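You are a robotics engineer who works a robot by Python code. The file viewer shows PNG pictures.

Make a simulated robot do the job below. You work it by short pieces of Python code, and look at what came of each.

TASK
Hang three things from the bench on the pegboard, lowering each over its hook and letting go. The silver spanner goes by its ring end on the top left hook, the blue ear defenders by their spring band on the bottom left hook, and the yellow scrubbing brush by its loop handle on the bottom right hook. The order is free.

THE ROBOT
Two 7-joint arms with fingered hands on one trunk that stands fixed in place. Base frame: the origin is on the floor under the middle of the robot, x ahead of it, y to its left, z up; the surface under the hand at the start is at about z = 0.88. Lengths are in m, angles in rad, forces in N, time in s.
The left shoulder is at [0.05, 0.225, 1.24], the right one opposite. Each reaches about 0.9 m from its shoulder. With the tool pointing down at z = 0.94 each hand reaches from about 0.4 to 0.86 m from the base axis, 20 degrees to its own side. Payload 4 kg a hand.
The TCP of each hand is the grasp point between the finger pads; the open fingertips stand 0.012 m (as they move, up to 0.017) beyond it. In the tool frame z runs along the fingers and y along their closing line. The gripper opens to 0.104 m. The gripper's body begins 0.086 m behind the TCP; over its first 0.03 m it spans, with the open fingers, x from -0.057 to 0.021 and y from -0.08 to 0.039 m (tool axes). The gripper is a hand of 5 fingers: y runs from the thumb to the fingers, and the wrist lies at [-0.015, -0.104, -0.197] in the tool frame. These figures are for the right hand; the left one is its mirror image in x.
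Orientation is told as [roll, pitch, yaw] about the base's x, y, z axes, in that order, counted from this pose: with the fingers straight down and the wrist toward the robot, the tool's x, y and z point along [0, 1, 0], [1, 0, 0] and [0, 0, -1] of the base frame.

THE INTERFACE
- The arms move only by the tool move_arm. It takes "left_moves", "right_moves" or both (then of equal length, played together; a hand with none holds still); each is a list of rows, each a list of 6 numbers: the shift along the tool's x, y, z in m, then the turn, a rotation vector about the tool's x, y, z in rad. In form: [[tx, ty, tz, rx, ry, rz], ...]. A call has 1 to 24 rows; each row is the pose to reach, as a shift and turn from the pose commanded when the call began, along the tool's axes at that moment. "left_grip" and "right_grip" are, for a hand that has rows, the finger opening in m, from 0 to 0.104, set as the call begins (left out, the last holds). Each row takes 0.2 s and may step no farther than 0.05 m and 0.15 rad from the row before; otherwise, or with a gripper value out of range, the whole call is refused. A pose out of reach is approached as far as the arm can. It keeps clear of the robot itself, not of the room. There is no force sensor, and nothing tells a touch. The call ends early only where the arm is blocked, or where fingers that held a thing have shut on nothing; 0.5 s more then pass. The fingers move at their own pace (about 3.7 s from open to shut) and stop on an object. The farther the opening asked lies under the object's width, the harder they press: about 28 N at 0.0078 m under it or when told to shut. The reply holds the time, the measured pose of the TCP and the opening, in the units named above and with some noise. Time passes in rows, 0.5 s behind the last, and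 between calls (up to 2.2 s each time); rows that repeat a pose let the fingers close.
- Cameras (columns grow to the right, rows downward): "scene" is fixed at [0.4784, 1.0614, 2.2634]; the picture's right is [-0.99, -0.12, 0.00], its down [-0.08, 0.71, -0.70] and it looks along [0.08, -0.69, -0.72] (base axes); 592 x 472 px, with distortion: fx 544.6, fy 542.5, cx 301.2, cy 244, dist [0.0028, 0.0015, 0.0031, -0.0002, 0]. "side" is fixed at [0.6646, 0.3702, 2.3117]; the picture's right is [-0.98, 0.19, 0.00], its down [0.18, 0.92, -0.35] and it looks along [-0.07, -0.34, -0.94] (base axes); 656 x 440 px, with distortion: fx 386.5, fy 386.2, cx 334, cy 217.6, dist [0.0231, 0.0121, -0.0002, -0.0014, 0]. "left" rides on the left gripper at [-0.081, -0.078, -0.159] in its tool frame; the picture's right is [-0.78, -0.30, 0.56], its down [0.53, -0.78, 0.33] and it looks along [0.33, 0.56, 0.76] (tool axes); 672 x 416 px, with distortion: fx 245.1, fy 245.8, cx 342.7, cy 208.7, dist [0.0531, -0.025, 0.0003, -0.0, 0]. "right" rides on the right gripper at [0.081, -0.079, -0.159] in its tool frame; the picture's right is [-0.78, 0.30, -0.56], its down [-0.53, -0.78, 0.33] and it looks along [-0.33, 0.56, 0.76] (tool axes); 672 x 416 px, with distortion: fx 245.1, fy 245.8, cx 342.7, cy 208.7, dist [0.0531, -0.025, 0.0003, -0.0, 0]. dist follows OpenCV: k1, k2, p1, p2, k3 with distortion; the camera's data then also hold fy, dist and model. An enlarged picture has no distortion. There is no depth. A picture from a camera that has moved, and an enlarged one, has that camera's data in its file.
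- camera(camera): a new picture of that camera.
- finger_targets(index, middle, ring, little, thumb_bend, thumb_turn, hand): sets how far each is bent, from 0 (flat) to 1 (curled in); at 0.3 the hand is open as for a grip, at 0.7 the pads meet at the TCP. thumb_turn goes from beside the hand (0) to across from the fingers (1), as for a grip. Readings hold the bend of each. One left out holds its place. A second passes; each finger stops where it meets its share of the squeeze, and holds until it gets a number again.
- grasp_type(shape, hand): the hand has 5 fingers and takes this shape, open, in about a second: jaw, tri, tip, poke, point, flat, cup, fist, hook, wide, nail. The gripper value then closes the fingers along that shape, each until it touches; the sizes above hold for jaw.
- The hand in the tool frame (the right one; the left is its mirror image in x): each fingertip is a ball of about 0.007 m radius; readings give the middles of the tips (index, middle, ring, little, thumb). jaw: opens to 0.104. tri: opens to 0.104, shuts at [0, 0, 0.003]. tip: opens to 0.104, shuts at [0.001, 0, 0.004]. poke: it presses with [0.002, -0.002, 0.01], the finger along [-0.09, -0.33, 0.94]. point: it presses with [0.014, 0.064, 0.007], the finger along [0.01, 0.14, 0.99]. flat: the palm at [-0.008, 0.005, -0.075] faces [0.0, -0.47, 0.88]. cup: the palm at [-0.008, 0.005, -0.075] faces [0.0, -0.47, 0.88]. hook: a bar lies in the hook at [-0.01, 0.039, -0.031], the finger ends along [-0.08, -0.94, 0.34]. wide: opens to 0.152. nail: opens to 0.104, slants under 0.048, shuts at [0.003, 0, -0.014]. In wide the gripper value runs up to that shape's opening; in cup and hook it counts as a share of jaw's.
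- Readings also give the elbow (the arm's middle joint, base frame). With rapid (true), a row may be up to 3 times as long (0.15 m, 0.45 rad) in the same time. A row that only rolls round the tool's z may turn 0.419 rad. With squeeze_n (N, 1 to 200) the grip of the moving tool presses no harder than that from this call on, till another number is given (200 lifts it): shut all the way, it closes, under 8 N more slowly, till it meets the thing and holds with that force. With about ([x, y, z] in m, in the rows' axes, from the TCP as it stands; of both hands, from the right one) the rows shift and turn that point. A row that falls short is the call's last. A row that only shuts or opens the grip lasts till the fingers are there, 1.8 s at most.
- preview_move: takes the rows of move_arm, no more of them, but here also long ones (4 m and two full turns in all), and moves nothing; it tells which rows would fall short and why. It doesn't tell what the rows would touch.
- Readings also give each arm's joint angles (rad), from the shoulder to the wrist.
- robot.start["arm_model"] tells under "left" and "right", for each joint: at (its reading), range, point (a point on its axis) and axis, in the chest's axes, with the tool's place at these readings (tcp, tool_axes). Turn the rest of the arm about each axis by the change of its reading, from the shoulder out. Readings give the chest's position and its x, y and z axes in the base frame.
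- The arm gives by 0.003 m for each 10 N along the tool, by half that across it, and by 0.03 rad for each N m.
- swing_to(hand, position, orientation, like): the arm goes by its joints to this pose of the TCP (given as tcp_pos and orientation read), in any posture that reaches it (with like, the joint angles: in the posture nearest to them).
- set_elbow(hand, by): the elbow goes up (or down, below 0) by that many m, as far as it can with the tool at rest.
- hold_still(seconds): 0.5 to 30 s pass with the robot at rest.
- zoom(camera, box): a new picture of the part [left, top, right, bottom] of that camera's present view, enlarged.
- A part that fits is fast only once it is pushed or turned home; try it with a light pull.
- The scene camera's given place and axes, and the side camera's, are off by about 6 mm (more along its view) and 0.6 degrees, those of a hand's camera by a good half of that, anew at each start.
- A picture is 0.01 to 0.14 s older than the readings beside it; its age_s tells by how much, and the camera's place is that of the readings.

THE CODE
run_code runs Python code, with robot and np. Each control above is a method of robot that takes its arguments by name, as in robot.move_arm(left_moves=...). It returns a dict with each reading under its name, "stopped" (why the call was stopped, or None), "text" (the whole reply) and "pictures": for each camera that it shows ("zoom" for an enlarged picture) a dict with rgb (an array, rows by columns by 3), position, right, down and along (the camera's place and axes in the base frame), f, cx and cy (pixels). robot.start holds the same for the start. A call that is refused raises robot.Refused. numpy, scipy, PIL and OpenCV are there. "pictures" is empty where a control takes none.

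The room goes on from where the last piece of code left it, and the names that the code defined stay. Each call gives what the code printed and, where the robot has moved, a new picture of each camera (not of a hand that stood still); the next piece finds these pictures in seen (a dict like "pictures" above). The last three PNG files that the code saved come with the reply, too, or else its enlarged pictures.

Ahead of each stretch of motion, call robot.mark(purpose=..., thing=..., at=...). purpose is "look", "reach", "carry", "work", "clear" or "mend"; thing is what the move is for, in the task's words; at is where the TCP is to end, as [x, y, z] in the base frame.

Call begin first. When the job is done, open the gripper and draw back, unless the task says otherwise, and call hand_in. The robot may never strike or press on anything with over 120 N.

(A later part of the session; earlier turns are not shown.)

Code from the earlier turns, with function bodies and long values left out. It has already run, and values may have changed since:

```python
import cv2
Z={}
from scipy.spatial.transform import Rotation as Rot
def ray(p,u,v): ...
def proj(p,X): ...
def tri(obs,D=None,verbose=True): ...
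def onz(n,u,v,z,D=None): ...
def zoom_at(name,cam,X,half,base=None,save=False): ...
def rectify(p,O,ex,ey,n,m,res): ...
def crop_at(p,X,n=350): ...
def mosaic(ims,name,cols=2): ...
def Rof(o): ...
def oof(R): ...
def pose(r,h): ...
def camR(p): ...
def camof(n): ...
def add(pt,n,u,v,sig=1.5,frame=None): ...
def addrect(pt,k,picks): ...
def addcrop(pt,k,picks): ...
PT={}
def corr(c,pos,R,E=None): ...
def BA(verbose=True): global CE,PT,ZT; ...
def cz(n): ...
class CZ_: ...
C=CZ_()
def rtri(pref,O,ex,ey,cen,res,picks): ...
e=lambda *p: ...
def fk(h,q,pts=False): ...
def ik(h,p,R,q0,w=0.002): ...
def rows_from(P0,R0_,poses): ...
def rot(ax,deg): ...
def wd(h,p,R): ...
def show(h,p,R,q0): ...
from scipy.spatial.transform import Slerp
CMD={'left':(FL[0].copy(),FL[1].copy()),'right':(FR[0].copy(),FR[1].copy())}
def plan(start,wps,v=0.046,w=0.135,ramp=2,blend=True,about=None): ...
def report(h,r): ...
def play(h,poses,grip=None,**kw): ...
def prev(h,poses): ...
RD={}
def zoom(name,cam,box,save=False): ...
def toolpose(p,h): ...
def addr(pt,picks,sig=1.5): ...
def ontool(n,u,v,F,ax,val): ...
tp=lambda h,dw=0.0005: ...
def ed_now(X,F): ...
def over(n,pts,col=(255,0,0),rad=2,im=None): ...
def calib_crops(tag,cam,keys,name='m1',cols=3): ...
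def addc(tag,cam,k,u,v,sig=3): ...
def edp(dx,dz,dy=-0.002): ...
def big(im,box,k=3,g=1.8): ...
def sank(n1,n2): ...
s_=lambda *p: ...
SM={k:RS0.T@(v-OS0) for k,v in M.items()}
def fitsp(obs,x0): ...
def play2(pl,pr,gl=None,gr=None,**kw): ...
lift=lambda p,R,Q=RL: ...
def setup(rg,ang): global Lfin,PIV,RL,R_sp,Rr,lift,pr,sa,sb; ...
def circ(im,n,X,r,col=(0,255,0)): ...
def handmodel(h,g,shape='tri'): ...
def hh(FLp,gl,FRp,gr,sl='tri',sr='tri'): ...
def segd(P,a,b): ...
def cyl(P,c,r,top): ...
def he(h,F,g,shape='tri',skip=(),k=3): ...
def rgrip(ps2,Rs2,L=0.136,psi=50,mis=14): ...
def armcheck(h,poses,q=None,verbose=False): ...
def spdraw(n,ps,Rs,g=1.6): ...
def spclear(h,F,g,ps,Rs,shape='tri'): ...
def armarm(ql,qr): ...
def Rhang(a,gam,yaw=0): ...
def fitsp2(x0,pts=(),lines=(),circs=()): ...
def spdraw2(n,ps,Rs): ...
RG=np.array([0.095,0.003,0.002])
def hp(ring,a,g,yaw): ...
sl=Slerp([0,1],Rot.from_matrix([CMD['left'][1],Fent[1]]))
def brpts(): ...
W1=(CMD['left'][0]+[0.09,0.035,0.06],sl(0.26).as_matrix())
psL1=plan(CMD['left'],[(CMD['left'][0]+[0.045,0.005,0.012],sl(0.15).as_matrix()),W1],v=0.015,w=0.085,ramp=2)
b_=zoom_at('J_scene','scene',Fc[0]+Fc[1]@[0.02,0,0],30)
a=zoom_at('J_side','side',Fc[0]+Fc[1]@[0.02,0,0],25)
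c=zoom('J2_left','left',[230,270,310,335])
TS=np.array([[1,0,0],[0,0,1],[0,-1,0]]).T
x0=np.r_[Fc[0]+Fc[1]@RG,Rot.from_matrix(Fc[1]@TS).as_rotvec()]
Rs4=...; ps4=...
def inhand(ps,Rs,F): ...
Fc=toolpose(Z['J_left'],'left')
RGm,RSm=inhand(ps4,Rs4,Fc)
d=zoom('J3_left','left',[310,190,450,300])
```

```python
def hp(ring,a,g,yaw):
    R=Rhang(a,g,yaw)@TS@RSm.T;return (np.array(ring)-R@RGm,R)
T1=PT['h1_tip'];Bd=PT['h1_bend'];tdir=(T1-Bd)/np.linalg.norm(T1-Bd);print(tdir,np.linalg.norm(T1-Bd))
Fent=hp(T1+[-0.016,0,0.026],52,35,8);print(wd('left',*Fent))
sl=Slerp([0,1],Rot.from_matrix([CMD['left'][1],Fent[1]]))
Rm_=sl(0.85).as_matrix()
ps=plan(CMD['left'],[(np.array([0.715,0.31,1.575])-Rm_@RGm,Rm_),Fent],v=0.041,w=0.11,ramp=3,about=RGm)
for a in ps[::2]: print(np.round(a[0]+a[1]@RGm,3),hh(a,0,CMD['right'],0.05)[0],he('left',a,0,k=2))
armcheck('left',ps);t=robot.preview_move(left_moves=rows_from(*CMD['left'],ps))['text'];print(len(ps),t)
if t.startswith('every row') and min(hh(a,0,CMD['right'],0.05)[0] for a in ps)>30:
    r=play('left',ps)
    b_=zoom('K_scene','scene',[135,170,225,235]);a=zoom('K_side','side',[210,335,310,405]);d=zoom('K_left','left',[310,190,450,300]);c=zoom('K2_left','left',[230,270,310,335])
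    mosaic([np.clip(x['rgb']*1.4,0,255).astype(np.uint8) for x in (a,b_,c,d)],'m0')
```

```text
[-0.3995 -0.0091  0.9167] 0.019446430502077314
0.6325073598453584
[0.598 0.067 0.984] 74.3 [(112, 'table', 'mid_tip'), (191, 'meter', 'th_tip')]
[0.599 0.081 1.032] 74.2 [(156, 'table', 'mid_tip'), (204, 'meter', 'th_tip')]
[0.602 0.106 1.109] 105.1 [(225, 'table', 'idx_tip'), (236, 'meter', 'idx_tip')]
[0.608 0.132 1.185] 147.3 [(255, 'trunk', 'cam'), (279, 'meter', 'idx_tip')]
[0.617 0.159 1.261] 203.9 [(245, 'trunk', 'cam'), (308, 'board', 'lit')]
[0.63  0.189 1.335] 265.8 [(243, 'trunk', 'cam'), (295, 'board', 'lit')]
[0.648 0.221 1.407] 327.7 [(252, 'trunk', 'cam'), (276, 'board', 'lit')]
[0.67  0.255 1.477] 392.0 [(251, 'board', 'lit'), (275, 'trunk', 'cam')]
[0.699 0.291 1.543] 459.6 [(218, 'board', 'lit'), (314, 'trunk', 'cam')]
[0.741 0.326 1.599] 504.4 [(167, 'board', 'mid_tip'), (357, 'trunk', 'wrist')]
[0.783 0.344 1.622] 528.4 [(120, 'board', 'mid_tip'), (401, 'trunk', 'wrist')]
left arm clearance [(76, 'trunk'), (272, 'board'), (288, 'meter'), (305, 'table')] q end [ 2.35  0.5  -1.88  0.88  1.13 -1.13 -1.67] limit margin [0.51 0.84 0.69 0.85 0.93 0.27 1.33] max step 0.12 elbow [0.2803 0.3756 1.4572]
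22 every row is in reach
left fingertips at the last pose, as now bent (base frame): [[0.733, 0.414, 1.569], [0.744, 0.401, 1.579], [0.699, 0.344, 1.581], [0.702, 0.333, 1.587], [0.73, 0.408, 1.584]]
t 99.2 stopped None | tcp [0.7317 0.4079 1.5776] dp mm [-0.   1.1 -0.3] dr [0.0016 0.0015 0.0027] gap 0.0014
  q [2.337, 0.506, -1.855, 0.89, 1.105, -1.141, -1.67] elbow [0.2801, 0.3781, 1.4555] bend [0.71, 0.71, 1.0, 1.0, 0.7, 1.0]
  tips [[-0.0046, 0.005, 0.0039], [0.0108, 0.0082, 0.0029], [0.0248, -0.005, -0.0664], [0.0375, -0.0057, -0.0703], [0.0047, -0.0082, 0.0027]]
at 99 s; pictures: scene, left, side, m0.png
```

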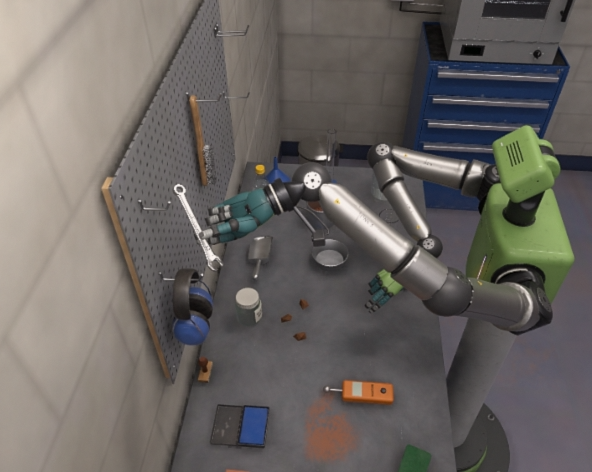

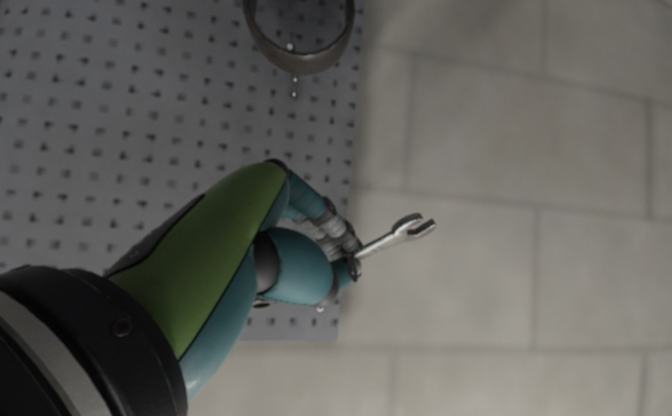

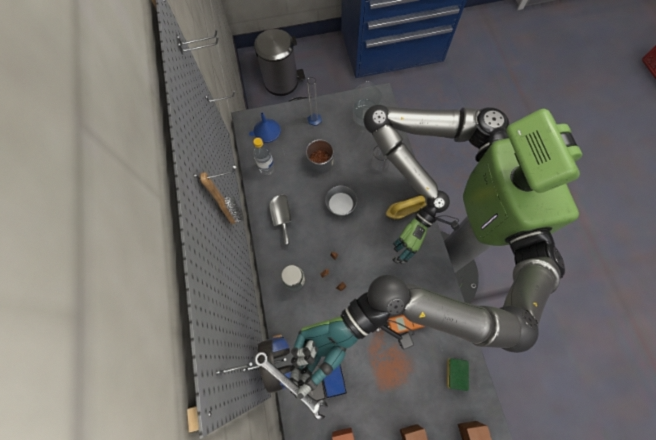

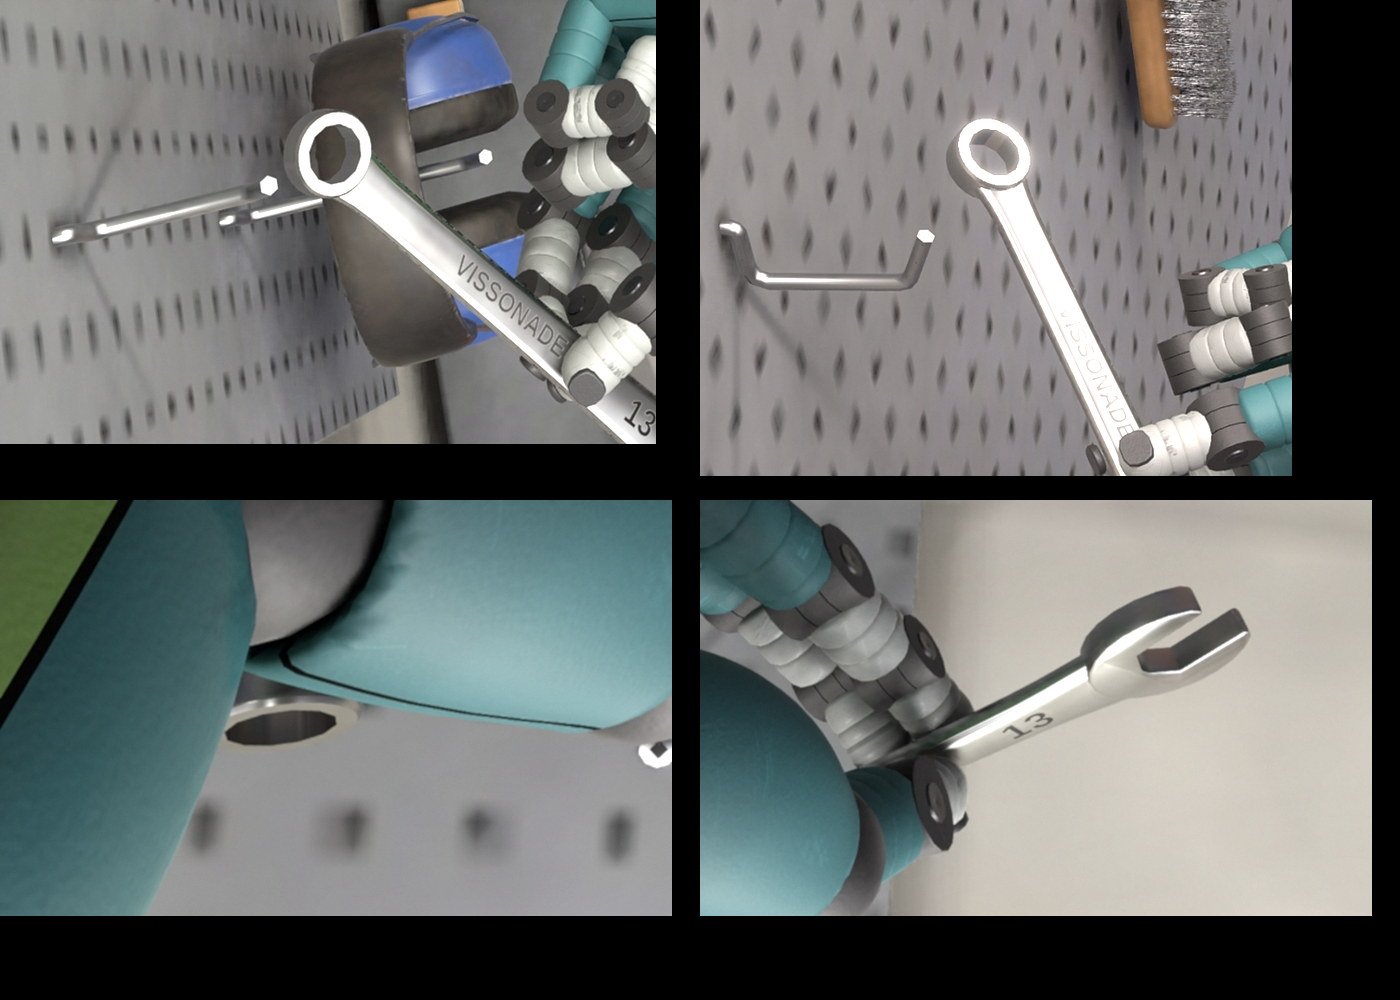

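```python
import inspect
F=CMD['left']
x0=np.r_[F[0]+F[1]@RGm,Rot.from_matrix(F[1]@RSm).as_rotvec()]
print(SM)
pts=[('ring','K_side',334,153,1.5),('V','K_side',465,268,3),('E','K_side',558,347,3),('13','K_side',641,417,3),
('ring','K_scene',294,152,1.5),('V','K_scene',364,312,3),('E','K_scene',423,427,3),('13','K_left',328,225,5),('ring','K2_left',281,228,4)]
ps,Rs=fitsp2(x0,pts=pts)
print(ps,x0[:3]);a,b=inhand(ps,Rs,F)
tri([('K_side',269,186),('K_scene',226,236)],C);print(T1)
tri([('K_side',334,153),('K_scene',294,152)],C)
ims=[over(n,[T1,Bd],(0,255,0),2,spdraw2(n,ps,Rs)) for n in ['K_side','K_scene','K_left','K2_left']]
mosaic(ims,'m0')
```

```text
{'13': array([-0.1192,  0.    ,  0.0013]), 'E': array([-0.0865, -0.0004,  0.0018]), 'ring': array([0.    , 0.    , 0.0042]), 'j1': array([-0.158 , -0.0124,  0.0008]), 'j2': array([-0.1624,  0.0023,  0.0008]), 'c1': array([-0.1452, -0.0079,  0.0008]), 'c2': array([-0.1472,  0.008 ,  0.0008]), 'V': array([-0.0498, -0.    ,  0.0019])}
res [ 0.   0.6 -0.6  0.5  0.4  0.3 -0.1  0.5 -0.2 -0.9  0.8  0.2  1.   1.1 -1.   0.  -1.7 -0.4] sd [0.0008 0.0028 0.003  0.9039 0.329  0.4161]
[0.7868 0.3456 1.629 ] [0.7909 0.348  1.6268]
ring tool [0.0965 0.0073 0.0038] rot vs nominal deg [38.0146  2.3344  5.1509]
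   0.085 [ 0.0119 -0.0003  0.005 ]
   0.095 [ 0.0019 -0.0013  0.0051]
   0.105 [-0.008  -0.0022  0.0052]
[0.8068 0.3481 1.6008] res mm [0. 0.]
[0.8069 0.348  1.6008]
[0.7835 0.3442 1.6304] res mm [0. 0.]
at 99 s; pictures: m0.png
```

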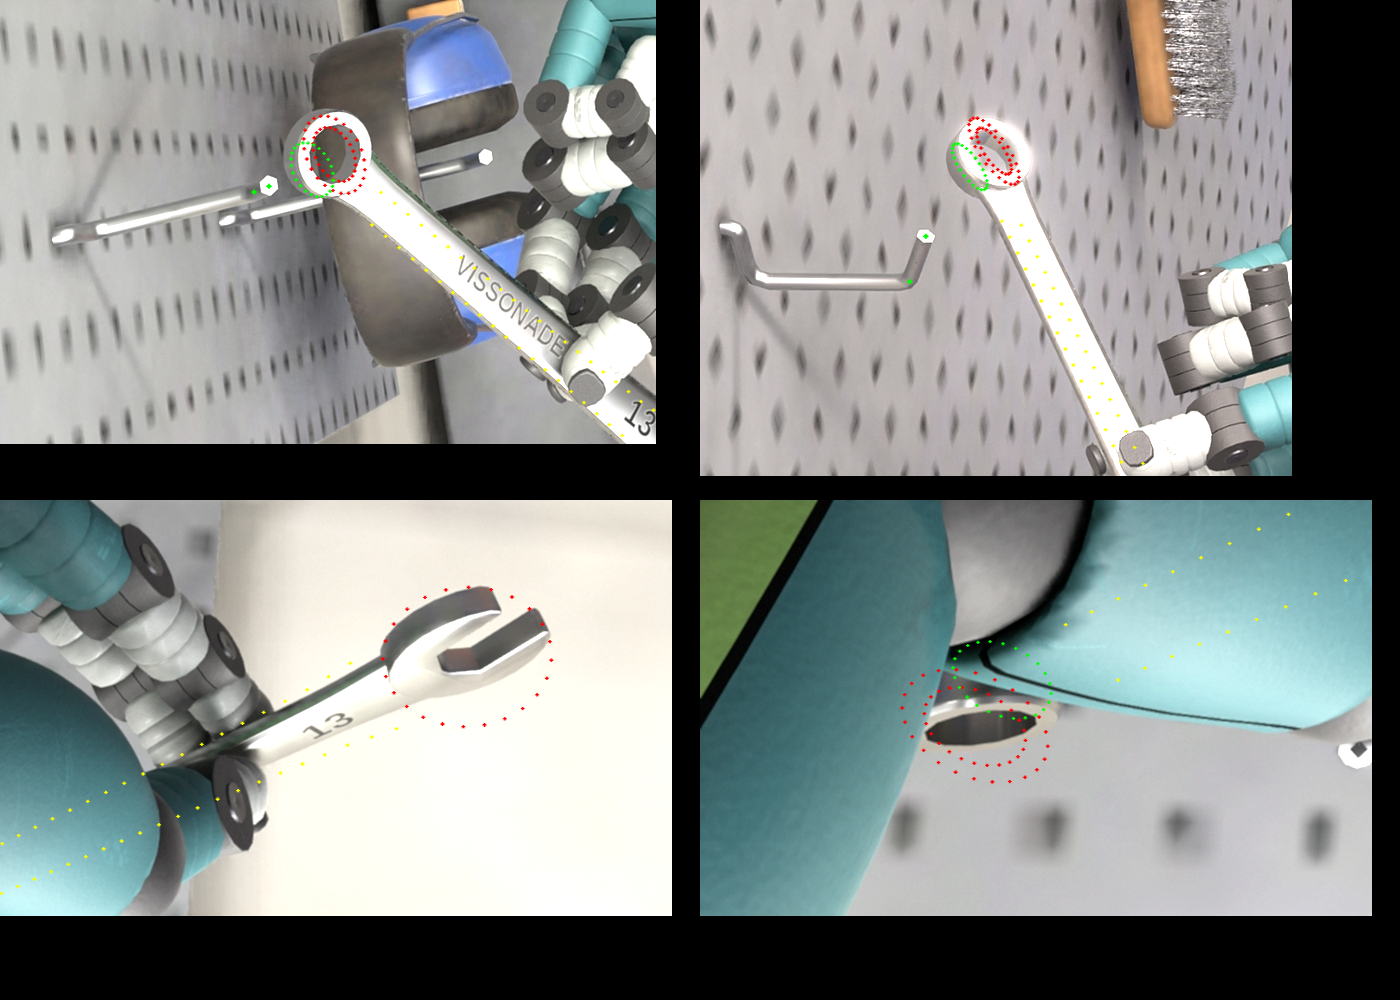

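```python
def crop(n,u,v,h=50,s=5,im=None):
    im=Z[n]['rgb'] if im is None else im
    u=int(u);v=int(v)
    c=cv2.resize(im[v-h:v+h,u-int(h*1.4):u+int(h*1.4)],None,fx=s,fy=s,interpolation=cv2.INTER_CUBIC)
    print(n,'origin',u-int(h*1.4),v-h,'scale',s)
    return c
mosaic([crop('K_side',334,153),crop('K_scene',294,152),crop('K2_left',290,222),crop('K_left',465,140,62,4)],'m0')
```

```text
K_side origin 264 103 scale 5
K_scene origin 224 102 scale 5
K2_left origin 220 172 scale 5
K_left origin 379 78 scale 4
at 99 s; pictures: m0.png
```

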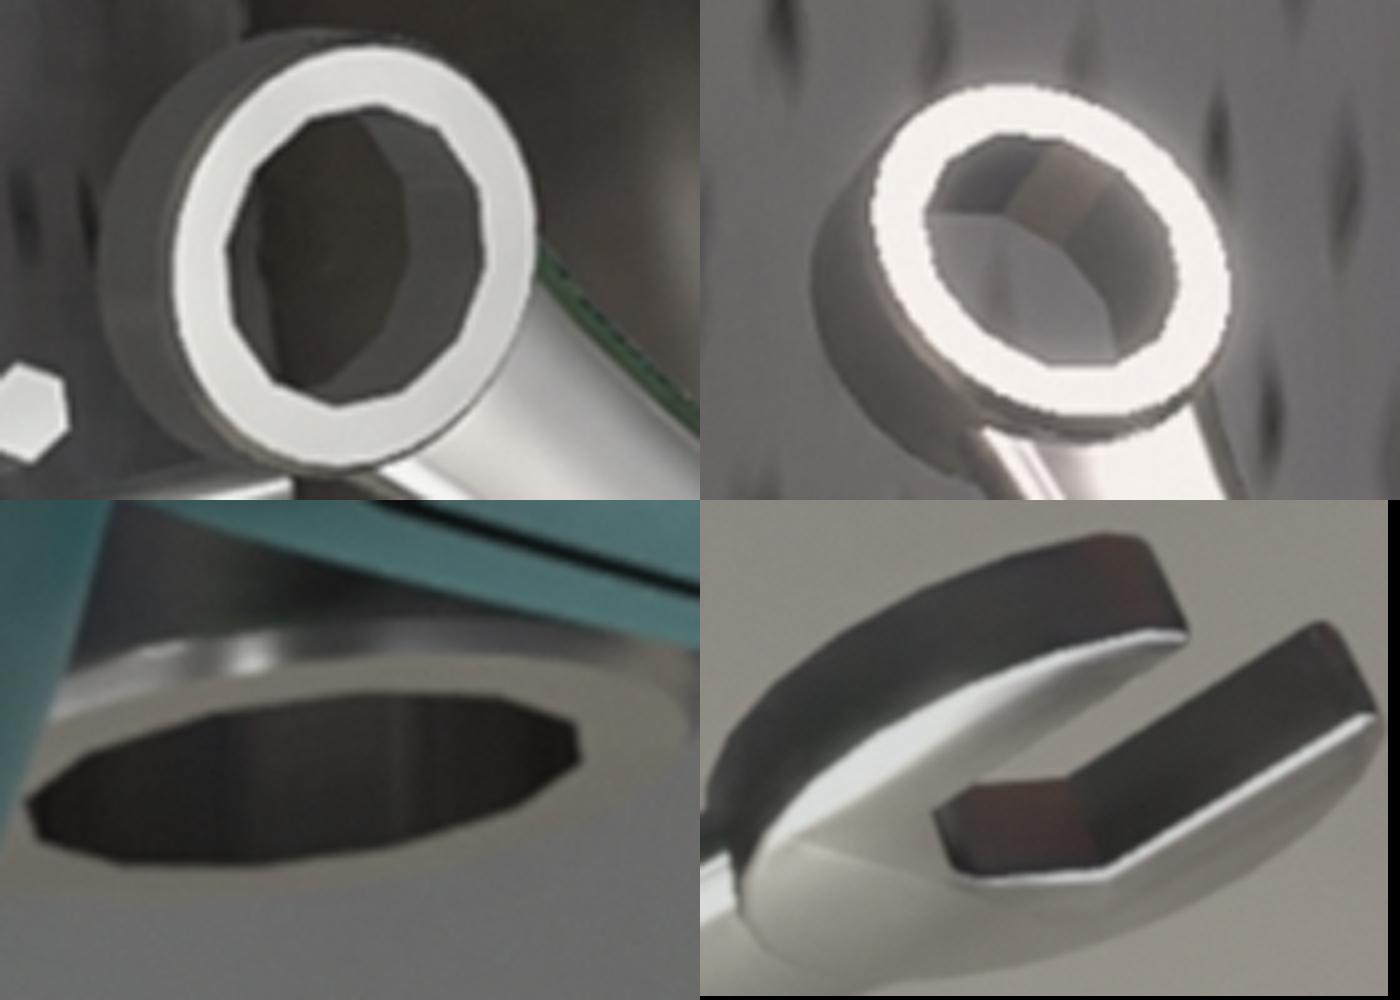

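```python
def cv_(o,s,P,off=(0,0)): return [(o[0]+(x-off[0]+0.5)/s-0.5,o[1]+(y-off[1]+0.5)/s-0.5) for x,y in P]
sd_in=cv_((264,103),5,[(378,103),(440,127),(480,185),(487,262),(460,337),(402,393),(337,409),(275,385),(235,327),(226,250),(253,172),(311,118)])
sd_bt=cv_((264,103),5,[(402,175),(410,250),(384,325)])
sc_in=cv_((224,102),5,[(997,132),(1065,137),(1128,167),(1172,220),(1183,280),(1165,333),(1113,365),(1048,365),(982,333),(938,275),(922,212),(942,162)],(700,0))
sc_bt=cv_((224,102),5,[(1003,214),(1062,245),(1105,298)],(700,0))
lf_in=cv_((220,172),5,[(24,803),(215,714),(500,696),(575,722),(582,762),(520,803),(250,864),(115,862),(38,842)],(0,500))
c=lambda P:tuple(np.mean(P,axis=0))
print(c(sd_in),c(sc_in))
pts=[('V','K_side',465,268,3),('E','K_side',558,347,3),('13','K_side',641,417,3),
('V','K_scene',364,312,3),('E','K_scene',423,427,3),('13','K_left',328,225,6)]
ps,Rs=fitsp2(x0,pts=pts,circs=[('K_side',0.0075,0.0042,sd_in,0.7),('K_scene',0.0075,0.0042,sc_in,0.7),('K_side',0.0075,-0.0042,sd_bt,0.7),('K_scene',0.0075,-0.0042,sc_bt,0.7),('K2_left',0.0075,0.0042,lf_in,3)])
print(ps,x0[:3]);a,b=inhand(ps,Rs,F);inhand(x0[:3],F[1]@RSm,F)
print('axis',Rs[:,2],np.degrees(np.arccos(Rs[:,2]@tdir)))
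ims=[over(n,[T1,Bd],(0,255,0),2,spdraw2(n,ps,Rs)) for n in ['K_side','K_scene','K_left','K2_left']]
mosaic(ims,'m0')
```

```text
(np.float64(335.0), np.float64(153.73333333333332)) (np.float64(294.5166666666666), np.float64(151.28333333333333))
res [-0.3 -0.1  0.4  0.3 -0.5  0.8  1.3  0.5  1.1  1.5 -0.7 -0.5 -0.1  0.8  0.8  0.  -0.6 -0.8 -0.5 -0.2 -0.5 -0.6 -0.6 -0.7 -0.5 -0.3  1.1  1.4  0.  -0.4 -0.4
  0.5  1.2  0.3  0.6  0.   0.4 -1.2 -2.6 -0.8 -0.3 -0.3 -2.4 -2.  -0.3  1.2  1.6  0.8  0.4  0.4  0. ] sd [0.0001 0.0001 0.0001 0.0101 0.0078 0.0063]
[0.7857 0.3439 1.6275] [0.7909 0.348  1.6268]
ring tool [0.0962 0.0083 0.0014] rot vs nominal deg [5.1498 1.6971 5.4822]
   0.085 [0.0116 0.0007 0.0036]
   0.095 [ 0.0016 -0.0002  0.0039]
   0.105 [-0.0083 -0.0012  0.0041]
ring tool [0.0958 0.0108 0.0076] rot vs nominal deg [ 9.523  -1.7082  6.0939]
   0.085 [0.0112 0.0027 0.0045]
   0.095 [0.0013 0.0016 0.0041]
   0.105 [-0.0087  0.0006  0.0037]
axis [-0.5786  0.1274  0.8056] 14.427306688178492
at 99 s; pictures: m0.png
```

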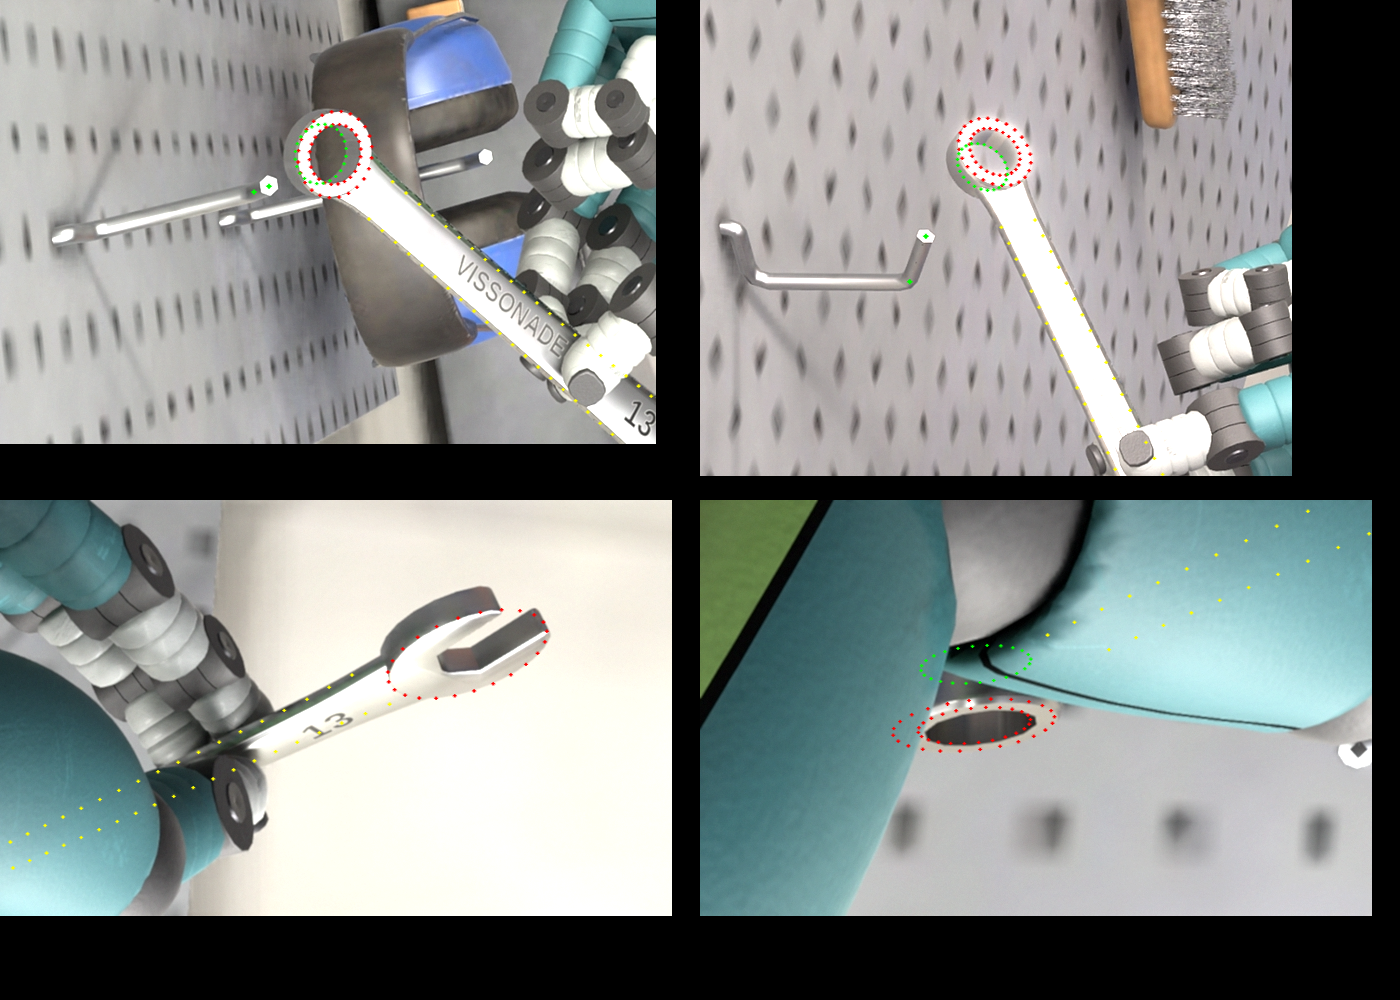

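```python
RGm,RSm=a,b
Rt=np.array(PT['h1_root']);sdir=(Rt-Bd)/np.linalg.norm(Rt-Bd)
WIRE=np.vstack([np.linspace(T1,Bd,60),np.linspace(Bd,Rt,120)])
def ringclear(ps,Rs):
    A=(WIRE-ps)@Rs;r=np.hypot(A[:,0],A[:,1]);dr=np.abs(r-0.0089)-0.00165;dz=np.abs(A[:,2])-0.0042
    d=np.where((dr<0)&(dz<0),np.maximum(dr,dz),np.hypot(np.maximum(dr,0),np.maximum(dz,0)))-0.00225
    return d.min()
def sp(F): return F[0]+F[1]@RGm,F[1]@RSm
W1=[hp(T1+0.012*tdir,52,35,8),hp(T1-0.006*tdir,50,33,10)]
P1=plan(CMD['left'],W1,v=0.008,w=0.06,about=RGm)
print(len(P1),[round(ringclear(*sp(f))*1000,1) for f in P1])
armcheck('left',P1);prev('left',P1)
# rest of path
from scipy.optimize import minimize
for s,(aa,g,y) in [(-0.008,(48,30,12)),(-0.004,(42,26,14)),(0,(33,20,17)),(0.004,(24,15,20)),(0.008,(17,10,22)),(0.014,(12,3,24))]:
    c0=Bd+(-s*tdir if s<0 else s*sdir)
    R=sp(hp(c0,aa,g,y))[1]
    r=minimize(lambda x:-ringclear(c0+R@[x[0]/1000,x[1]/1000,0],R),[0,0],method='Nelder-Mead',options=dict(initial_simplex=[[0,0],[1,0],[0,1]]))
    Fh=hp(c0,aa,g,y)
    print(s,round(ringclear(c0,R)*1000,1),round(-r.fun*1000,1),R@[r.x[0],r.x[1],0],wd('left',*Fh),he('left',Fh,0.002))
```

```text
8 [np.float64(24.9), np.float64(20.9), np.float64(14.8), np.float64(8.5), np.float64(3.4), np.float64(2.9), np.float64(3.2), np.float64(3.4)]
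left arm clearance [(76, 'trunk'), (242, 'board'), (368, 'table'), (371, 'meter')] q end [ 2.27  0.48 -1.91  0.9   0.99 -1.11 -1.47] limit margin [0.63 0.86 0.66 0.82 1.76 0.87 1.34] max step 0.04 elbow [0.2983 0.3692 1.4412]
8 rows; every row is in reach
left fingertips at the last pose, as now bent (base frame): [[0.756, 0.41, 1.536], [0.765, 0.399, 1.544], [0.726, 0.34, 1.543], [0.73, 0.33, 1.55], [0.752, 0.406, 1.55]]
-0.008 3.2 3.2 [-0.0007  0.     -0.0006] 0.6287856168195344 [(83, 'board', 'mid'), (437, 'trunk', 'wrist'), (552, 'meter', 'cam')]
-0.004 2.5 2.9 [ 0.2465 -0.1469  0.3015] 0.6239622009043253 [(75, 'board', 'mid'), (441, 'trunk', 'wrist'), (528, 'meter', 'cam')]
0 1.3 2.9 [ 1.1224 -0.1772  1.7405] 0.6210869258627446 [(64, 'board', 'mid'), (448, 'trunk', 'wrist'), (500, 'meter', 'cam')]
0.004 2.2 2.7 [0.2394 0.2929 0.3096] 0.6239426903819757 [(48, 'board', 'mid'), (458, 'trunk', 'wrist'), (483, 'meter', 'cam')]
0.008 2.5 2.5 [ 0. -0.  0.] 0.6304307771256404 [(36, 'board', 'mid'), (466, 'trunk', 'wrist'), (478, 'meter', 'cam')]
0.014 2.6 2.6 [-0.0002 -0.0004 -0.    ] 0.6413514020985036 [(27, 'board', 'mid'), (473, 'trunk', 'wrist'), (488, 'meter', 'cam')]
at 99 s; pictures: scene, side
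```

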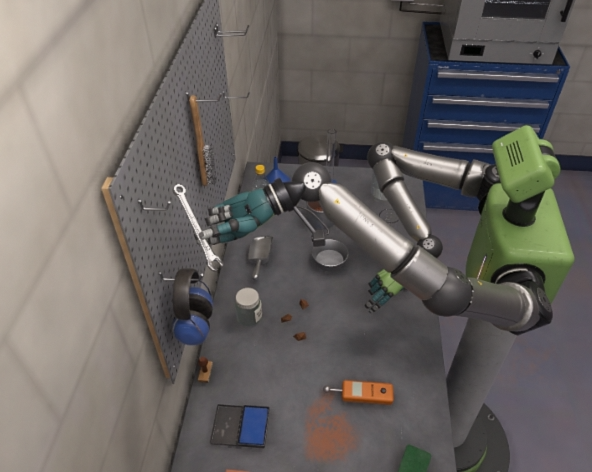

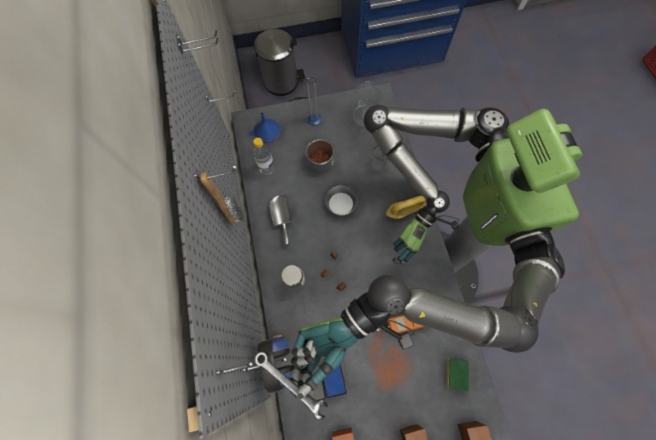

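```python
W1=[hp(T1+0.016*tdir,52,35,8),hp(T1+0.006*tdir,51,34,9)]
P1=plan(CMD['left'],W1,v=0.008,w=0.06,about=RGm)
Fend=hp(Bd+0.014*sdir-[0,0,0.004],12,3,24)
robot.mark(purpose='carry',thing='silver spanner',at=[float(x) for x in Fend[0]])
r=play('left',P1)
def look_sp(tag):
    ps,Rs=sp(CMD['left'])
    zoom_at(tag+'_side','side',ps,14);zoom_at(tag+'_scene','scene',ps,16)
    ims=[Z[tag+'_side']['rgb'],Z[tag+'_scene']['rgb']]+[over(n,[T1,Bd],(0,0,255),2,spdraw2(n,ps,Rs)) for n in [tag+'_side',tag+'_scene']]
    mosaic(ims,'m0')
    for n in [tag+'_side',tag+'_scene']: print(n,'pred face',proj(C[n],ps+Rs@[0,0,0.0042]),'tip',proj(C[n],T1))
look_sp('L')
```

```text
t 100.9 stopped None | tcp [0.7471 0.4047 1.5532] dp mm [-0.6 -1.2 -0.8] dr [ 0.0062  0.0047 -0.0009] gap 0.0
  q [2.3, 0.459, -1.932, 0.871, 1.03, -1.122, -1.511] elbow [0.2909, 0.3616, 1.4489] bend [0.69, 0.7, 1.0, 1.0, 0.7, 1.0]
  tips [[-0.0099, 0.0056, 0.0041], [0.0084, 0.0068, 0.0027], [0.0248, -0.005, -0.0664], [0.0375, -0.0057, -0.0703], [0.0038, -0.0063, 0.0021]]
L_side pred face [377.2267 219.0601] tip [346.3811 225.2533]
L_scene pred face [341.8571 176.8691] tip [315.11   225.4622]
at 101 s; pictures: scene, left, side, m0.png
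```

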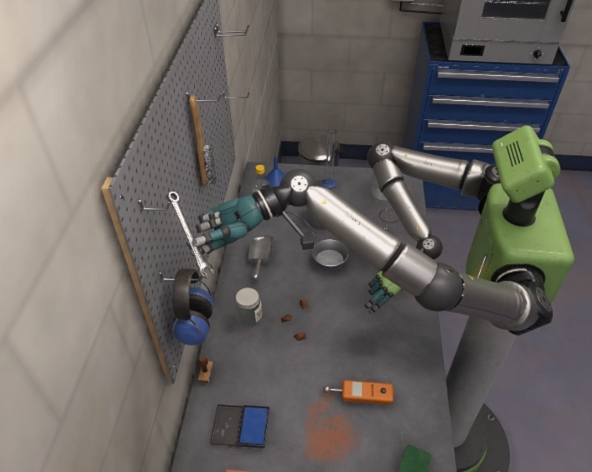

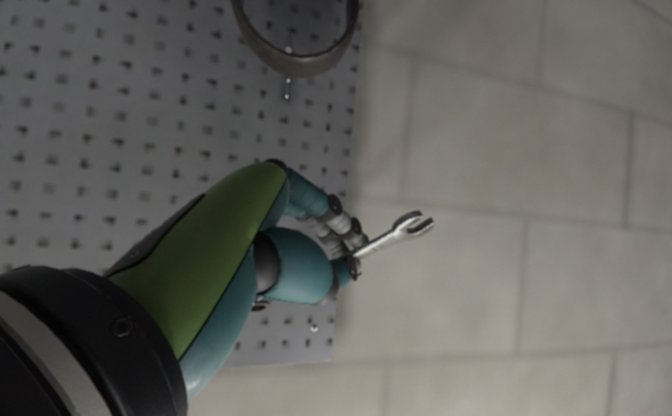

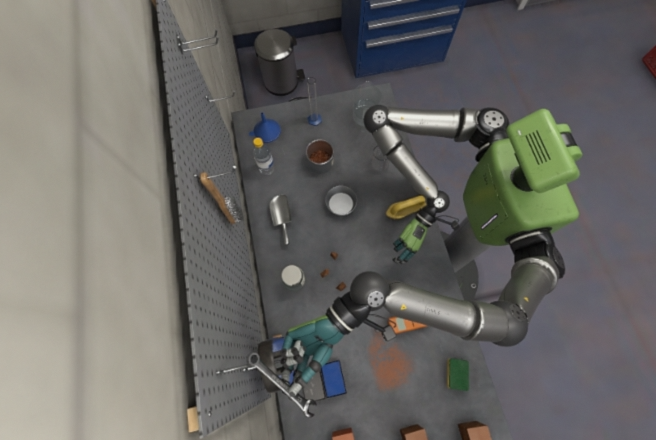

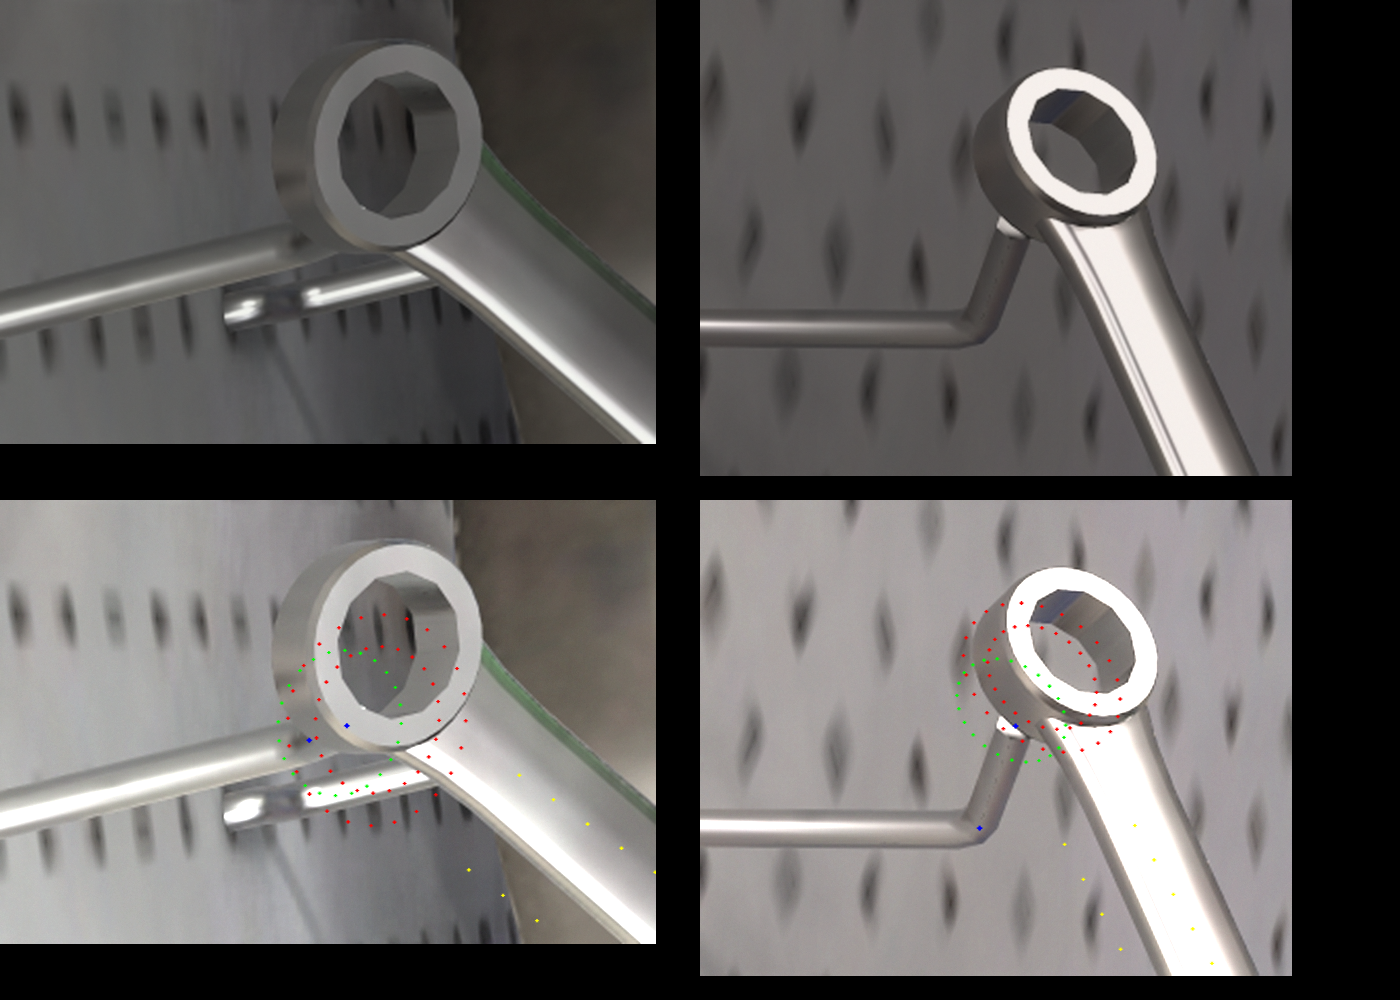

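```python
F=CMD['left']
zoom_at('M_side','side',F[0]+F[1]@[0.02,0,0],42);zoom_at('M_scene','scene',F[0]+F[1]@[0.02,0,0],50)
zoom('M_left','left',[310,190,450,300]);zoom_at('M2_side','side',F[0],16)
mosaic([Z[n]['rgb'] for n in ['M_side','M_scene','M_left','M2_side']],'m0')
print(RD['M2_side']['text'][:1500])
```

```text
13.99 times; it has an f, cx and cy of its own
at 101 s; pictures: m0.png
```

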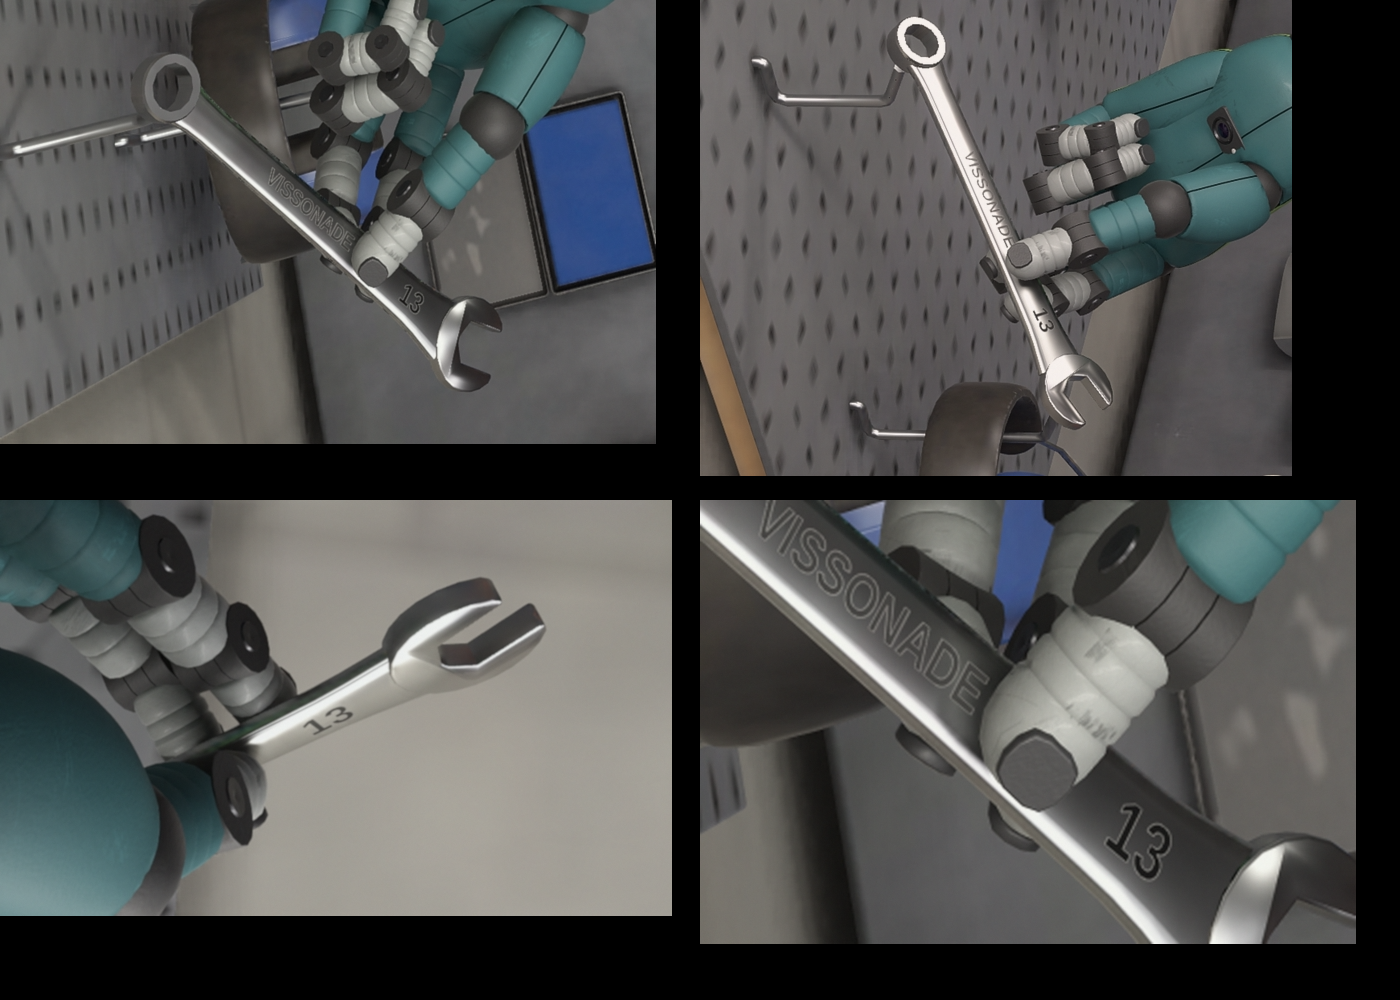

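```python
sd_in=[(405,72),(437,84),(456,113),(459,151),(446,187),(418,213),(385,219),(356,203),(339,170),(338,130),(352,97),(377,76)]
sc_in=[(351,88),(384,91),(414,108),(433,133),(437,161),(428,184),(403,194),(372,189),(344,169),(329,141),(328,115),(335,98)]
def autocirc(n,uv,rad0,k=12):
    g=cv2.GaussianBlur(Z[n]['rgb'].astype(np.float32).mean(2),(0,0),1.2)
    c0=np.mean(uv,axis=0);out=[]
    from scipy.ndimage import map_coordinates
    for p in uv:
        d=(np.array(p)-c0);d/=np.linalg.norm(d);t=np.arange(-6,6.01,0.25)
        val=map_coordinates(g,[p[1]+t*d[1],p[0]+t*d[0]],order=1);gr=np.gradient(val);i=gr.argmax();out.append(tuple(np.array(p)+t[i]*d))
    return out
sd2=autocirc('L_side',sd_in,0);sc2=autocirc('L_scene',sc_in,0)
print(np.round(np.array(sd2)-sd_in,1).T,np.round(np.array(sc2)-sc_in,1).T)
x0=np.r_[sp(F)[0],Rot.from_matrix(sp(F)[1]).as_rotvec()]
pts=[('V','M_side',273,176,2),('13','M_side',412,299,2),('V','M_scene',270,157,2),('E','M_scene',308,242,2),('13','M_scene',344,321,2),('13','M_left',328,221,6),('13','M2_side',438,343,4),('E','M2_side',268,192,4)]
ps,Rs=fitsp2(x0,pts=pts,circs=[('L_side',0.0074,0.0042,sd2,1.5),('L_scene',0.0074,0.0042,sc2,1.5)])
print(ps,x0[:3],'rel tip',ps-T1);a,b=inhand(ps,Rs,F)
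print('axis',Rs[:,2],np.degrees(np.arccos(Rs[:,2]@tdir)),'clear',ringclear(ps,Rs),'tip in ring frame',(T1-ps)@Rs)
ims=[over(n,[T1,Bd],(0,0,255),2,spdraw2(n,ps,Rs)) for n in ['L_side','L_scene','M_left','M_side']]
mosaic(ims,'m0')
```

```text
[[ 0.2 -0.4 -0.2 -0.7  0.2 -0.2  0.3  1.1  1.6  2.4  1.8  0.4]
 [-1.7  0.6  0.1 -0.1  0.2 -0.7 -2.  -1.6 -0.7  0.5  1.8  1.4]] [[ 1.6  0.  -0.9 -2.5 -0.7 -1.3 -0.3  0.2  1.7  2.2  1.8  1.8]
 [ 2.8 -0.2  0.8  0.3 -0.3 -1.2 -0.7 -1.2 -1.4 -0.1  0.8  1.7]]
res [ 0.4  1.3 -0.5  0.4  0.4  0.3  0.9  0.3 -0.5 -0.5 -0.2 -0.7 -0.2 -0.1  0.8 -0.2  0.3 -0.2  0.4 -0.5 -0.1 -0.4 -0.   0.2 -0.2 -0.6 -0.4 -0.4 -0.6  0.1 -0.1
 -0.2  0.1 -0.2 -0.5  0.1  0.3  0.  -0.2  0.3] sd [0.0001 0.0001 0.0001 0.0135 0.0073 0.0061]
[0.8015 0.3409 1.6065] [0.8045 0.348  1.6063] rel tip [-0.0055 -0.0071  0.0058]
ring tool [ 0.0989  0.0076 -0.0057] rot vs nominal deg [6.0851 5.4815 3.5036]
   0.085 [0.0145 0.0027 0.0022]
   0.095 [0.0045 0.002  0.0031]
   0.105 [-0.0054  0.0013  0.004 ]
axis [-0.6558  0.0849  0.7502] 18.399161758006937 clear 0.0008459508344133468 tip in ring frame [-0.005   0.0059 -0.0073]
at 101 s; pictures: m0.png
```

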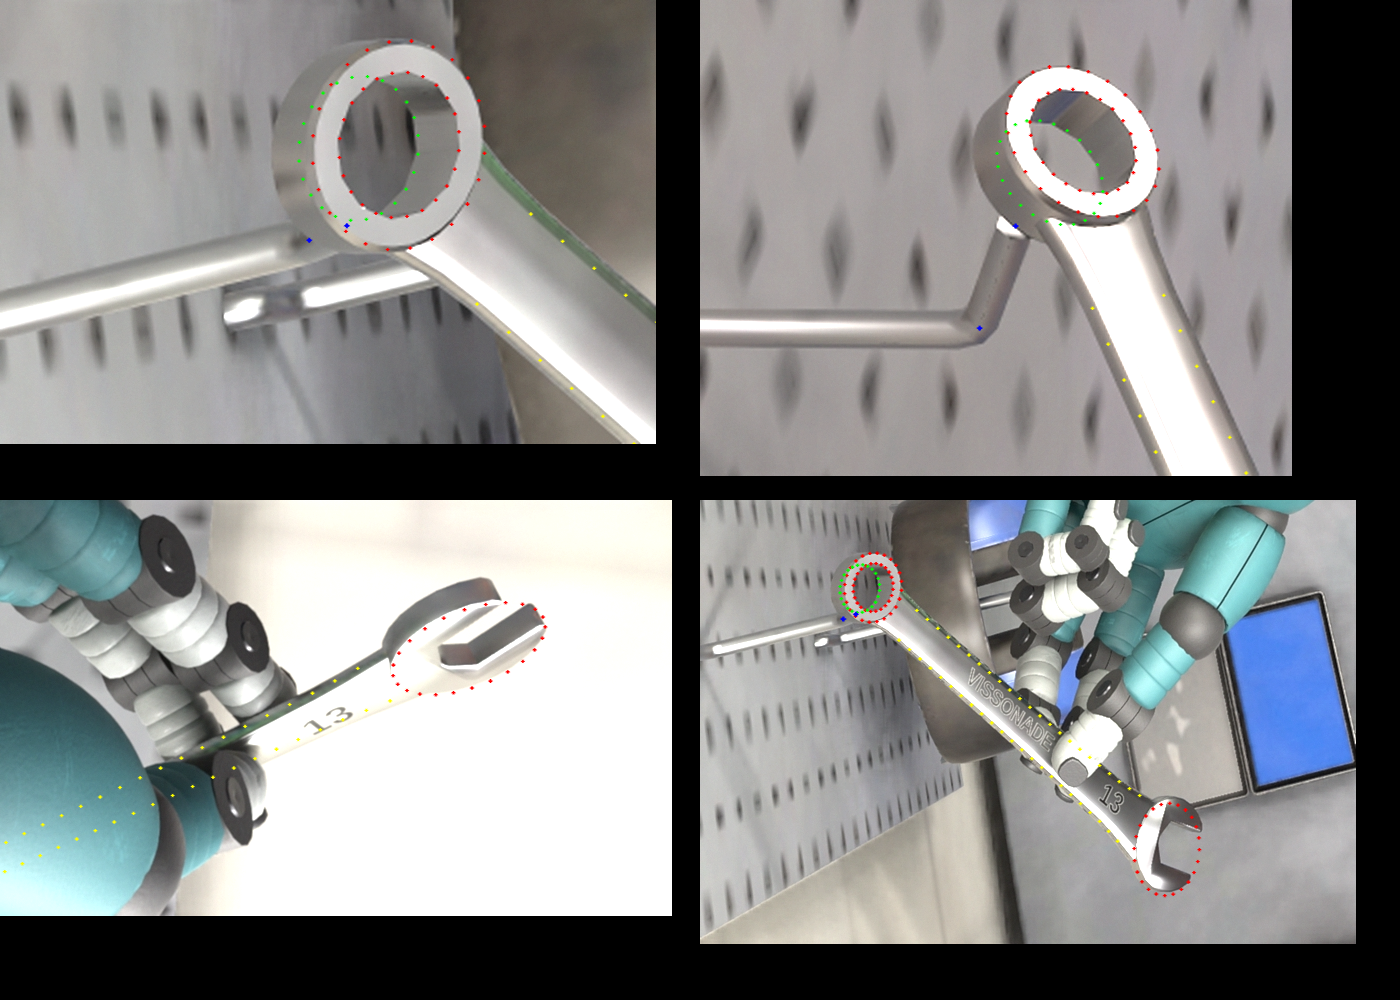

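```python
RGm,RSm=a,b
F=CMD['left'];ps,Rs=sp(F)
tgt=T1+0.007*tdir+0.001*F[1][:,2]
d=tgt-ps;print(d)
r=play('left',[(F[0]+d*0.5+[0,0,0.0005],F[1]),(F[0]+d,F[1])])
look_sp('N')
zoom('N2_left','left',[310,190,450,300]);zoom_at('N2_side','side',F[0]+F[1]@[0.02,0,0],42);zoom_at('N2_scene','scene',F[0]+F[1]@[0.02,0,0],50);zoom_at('N3_side','side',F[0],16)
mosaic([Z[n]['rgb'] for n in ['N2_side','N2_scene','N2_left','N3_side']],'m1')
```

```text
[0.0032 0.0078 0.0009]
t 101.7 stopped None | tcp [0.7497 0.4129 1.5535] dp mm [-1.2 -0.8 -1.4] dr [ 0.0053  0.006  -0.0004] gap 0.0
  q [2.293, 0.461, -1.927, 0.846, 1.033, -1.108, -1.534] elbow [0.2953, 0.3638, 1.4489] bend [0.69, 0.7, 1.0, 1.0, 0.7, 1.0]
  tips [[-0.0099, 0.0056, 0.0041], [0.0084, 0.0068, 0.0027], [0.0248, -0.005, -0.0664], [0.0375, -0.0057, -0.0703], [0.0031, -0.0073, 0.0031]]
N_side pred face [375.7614 227.1882] tip [346.3811 225.2533]
N_scene pred face [338.2089 174.5906] tip [315.11   225.4622]
at 102 s; pictures: scene, left, side, m0.png, m1.png
```

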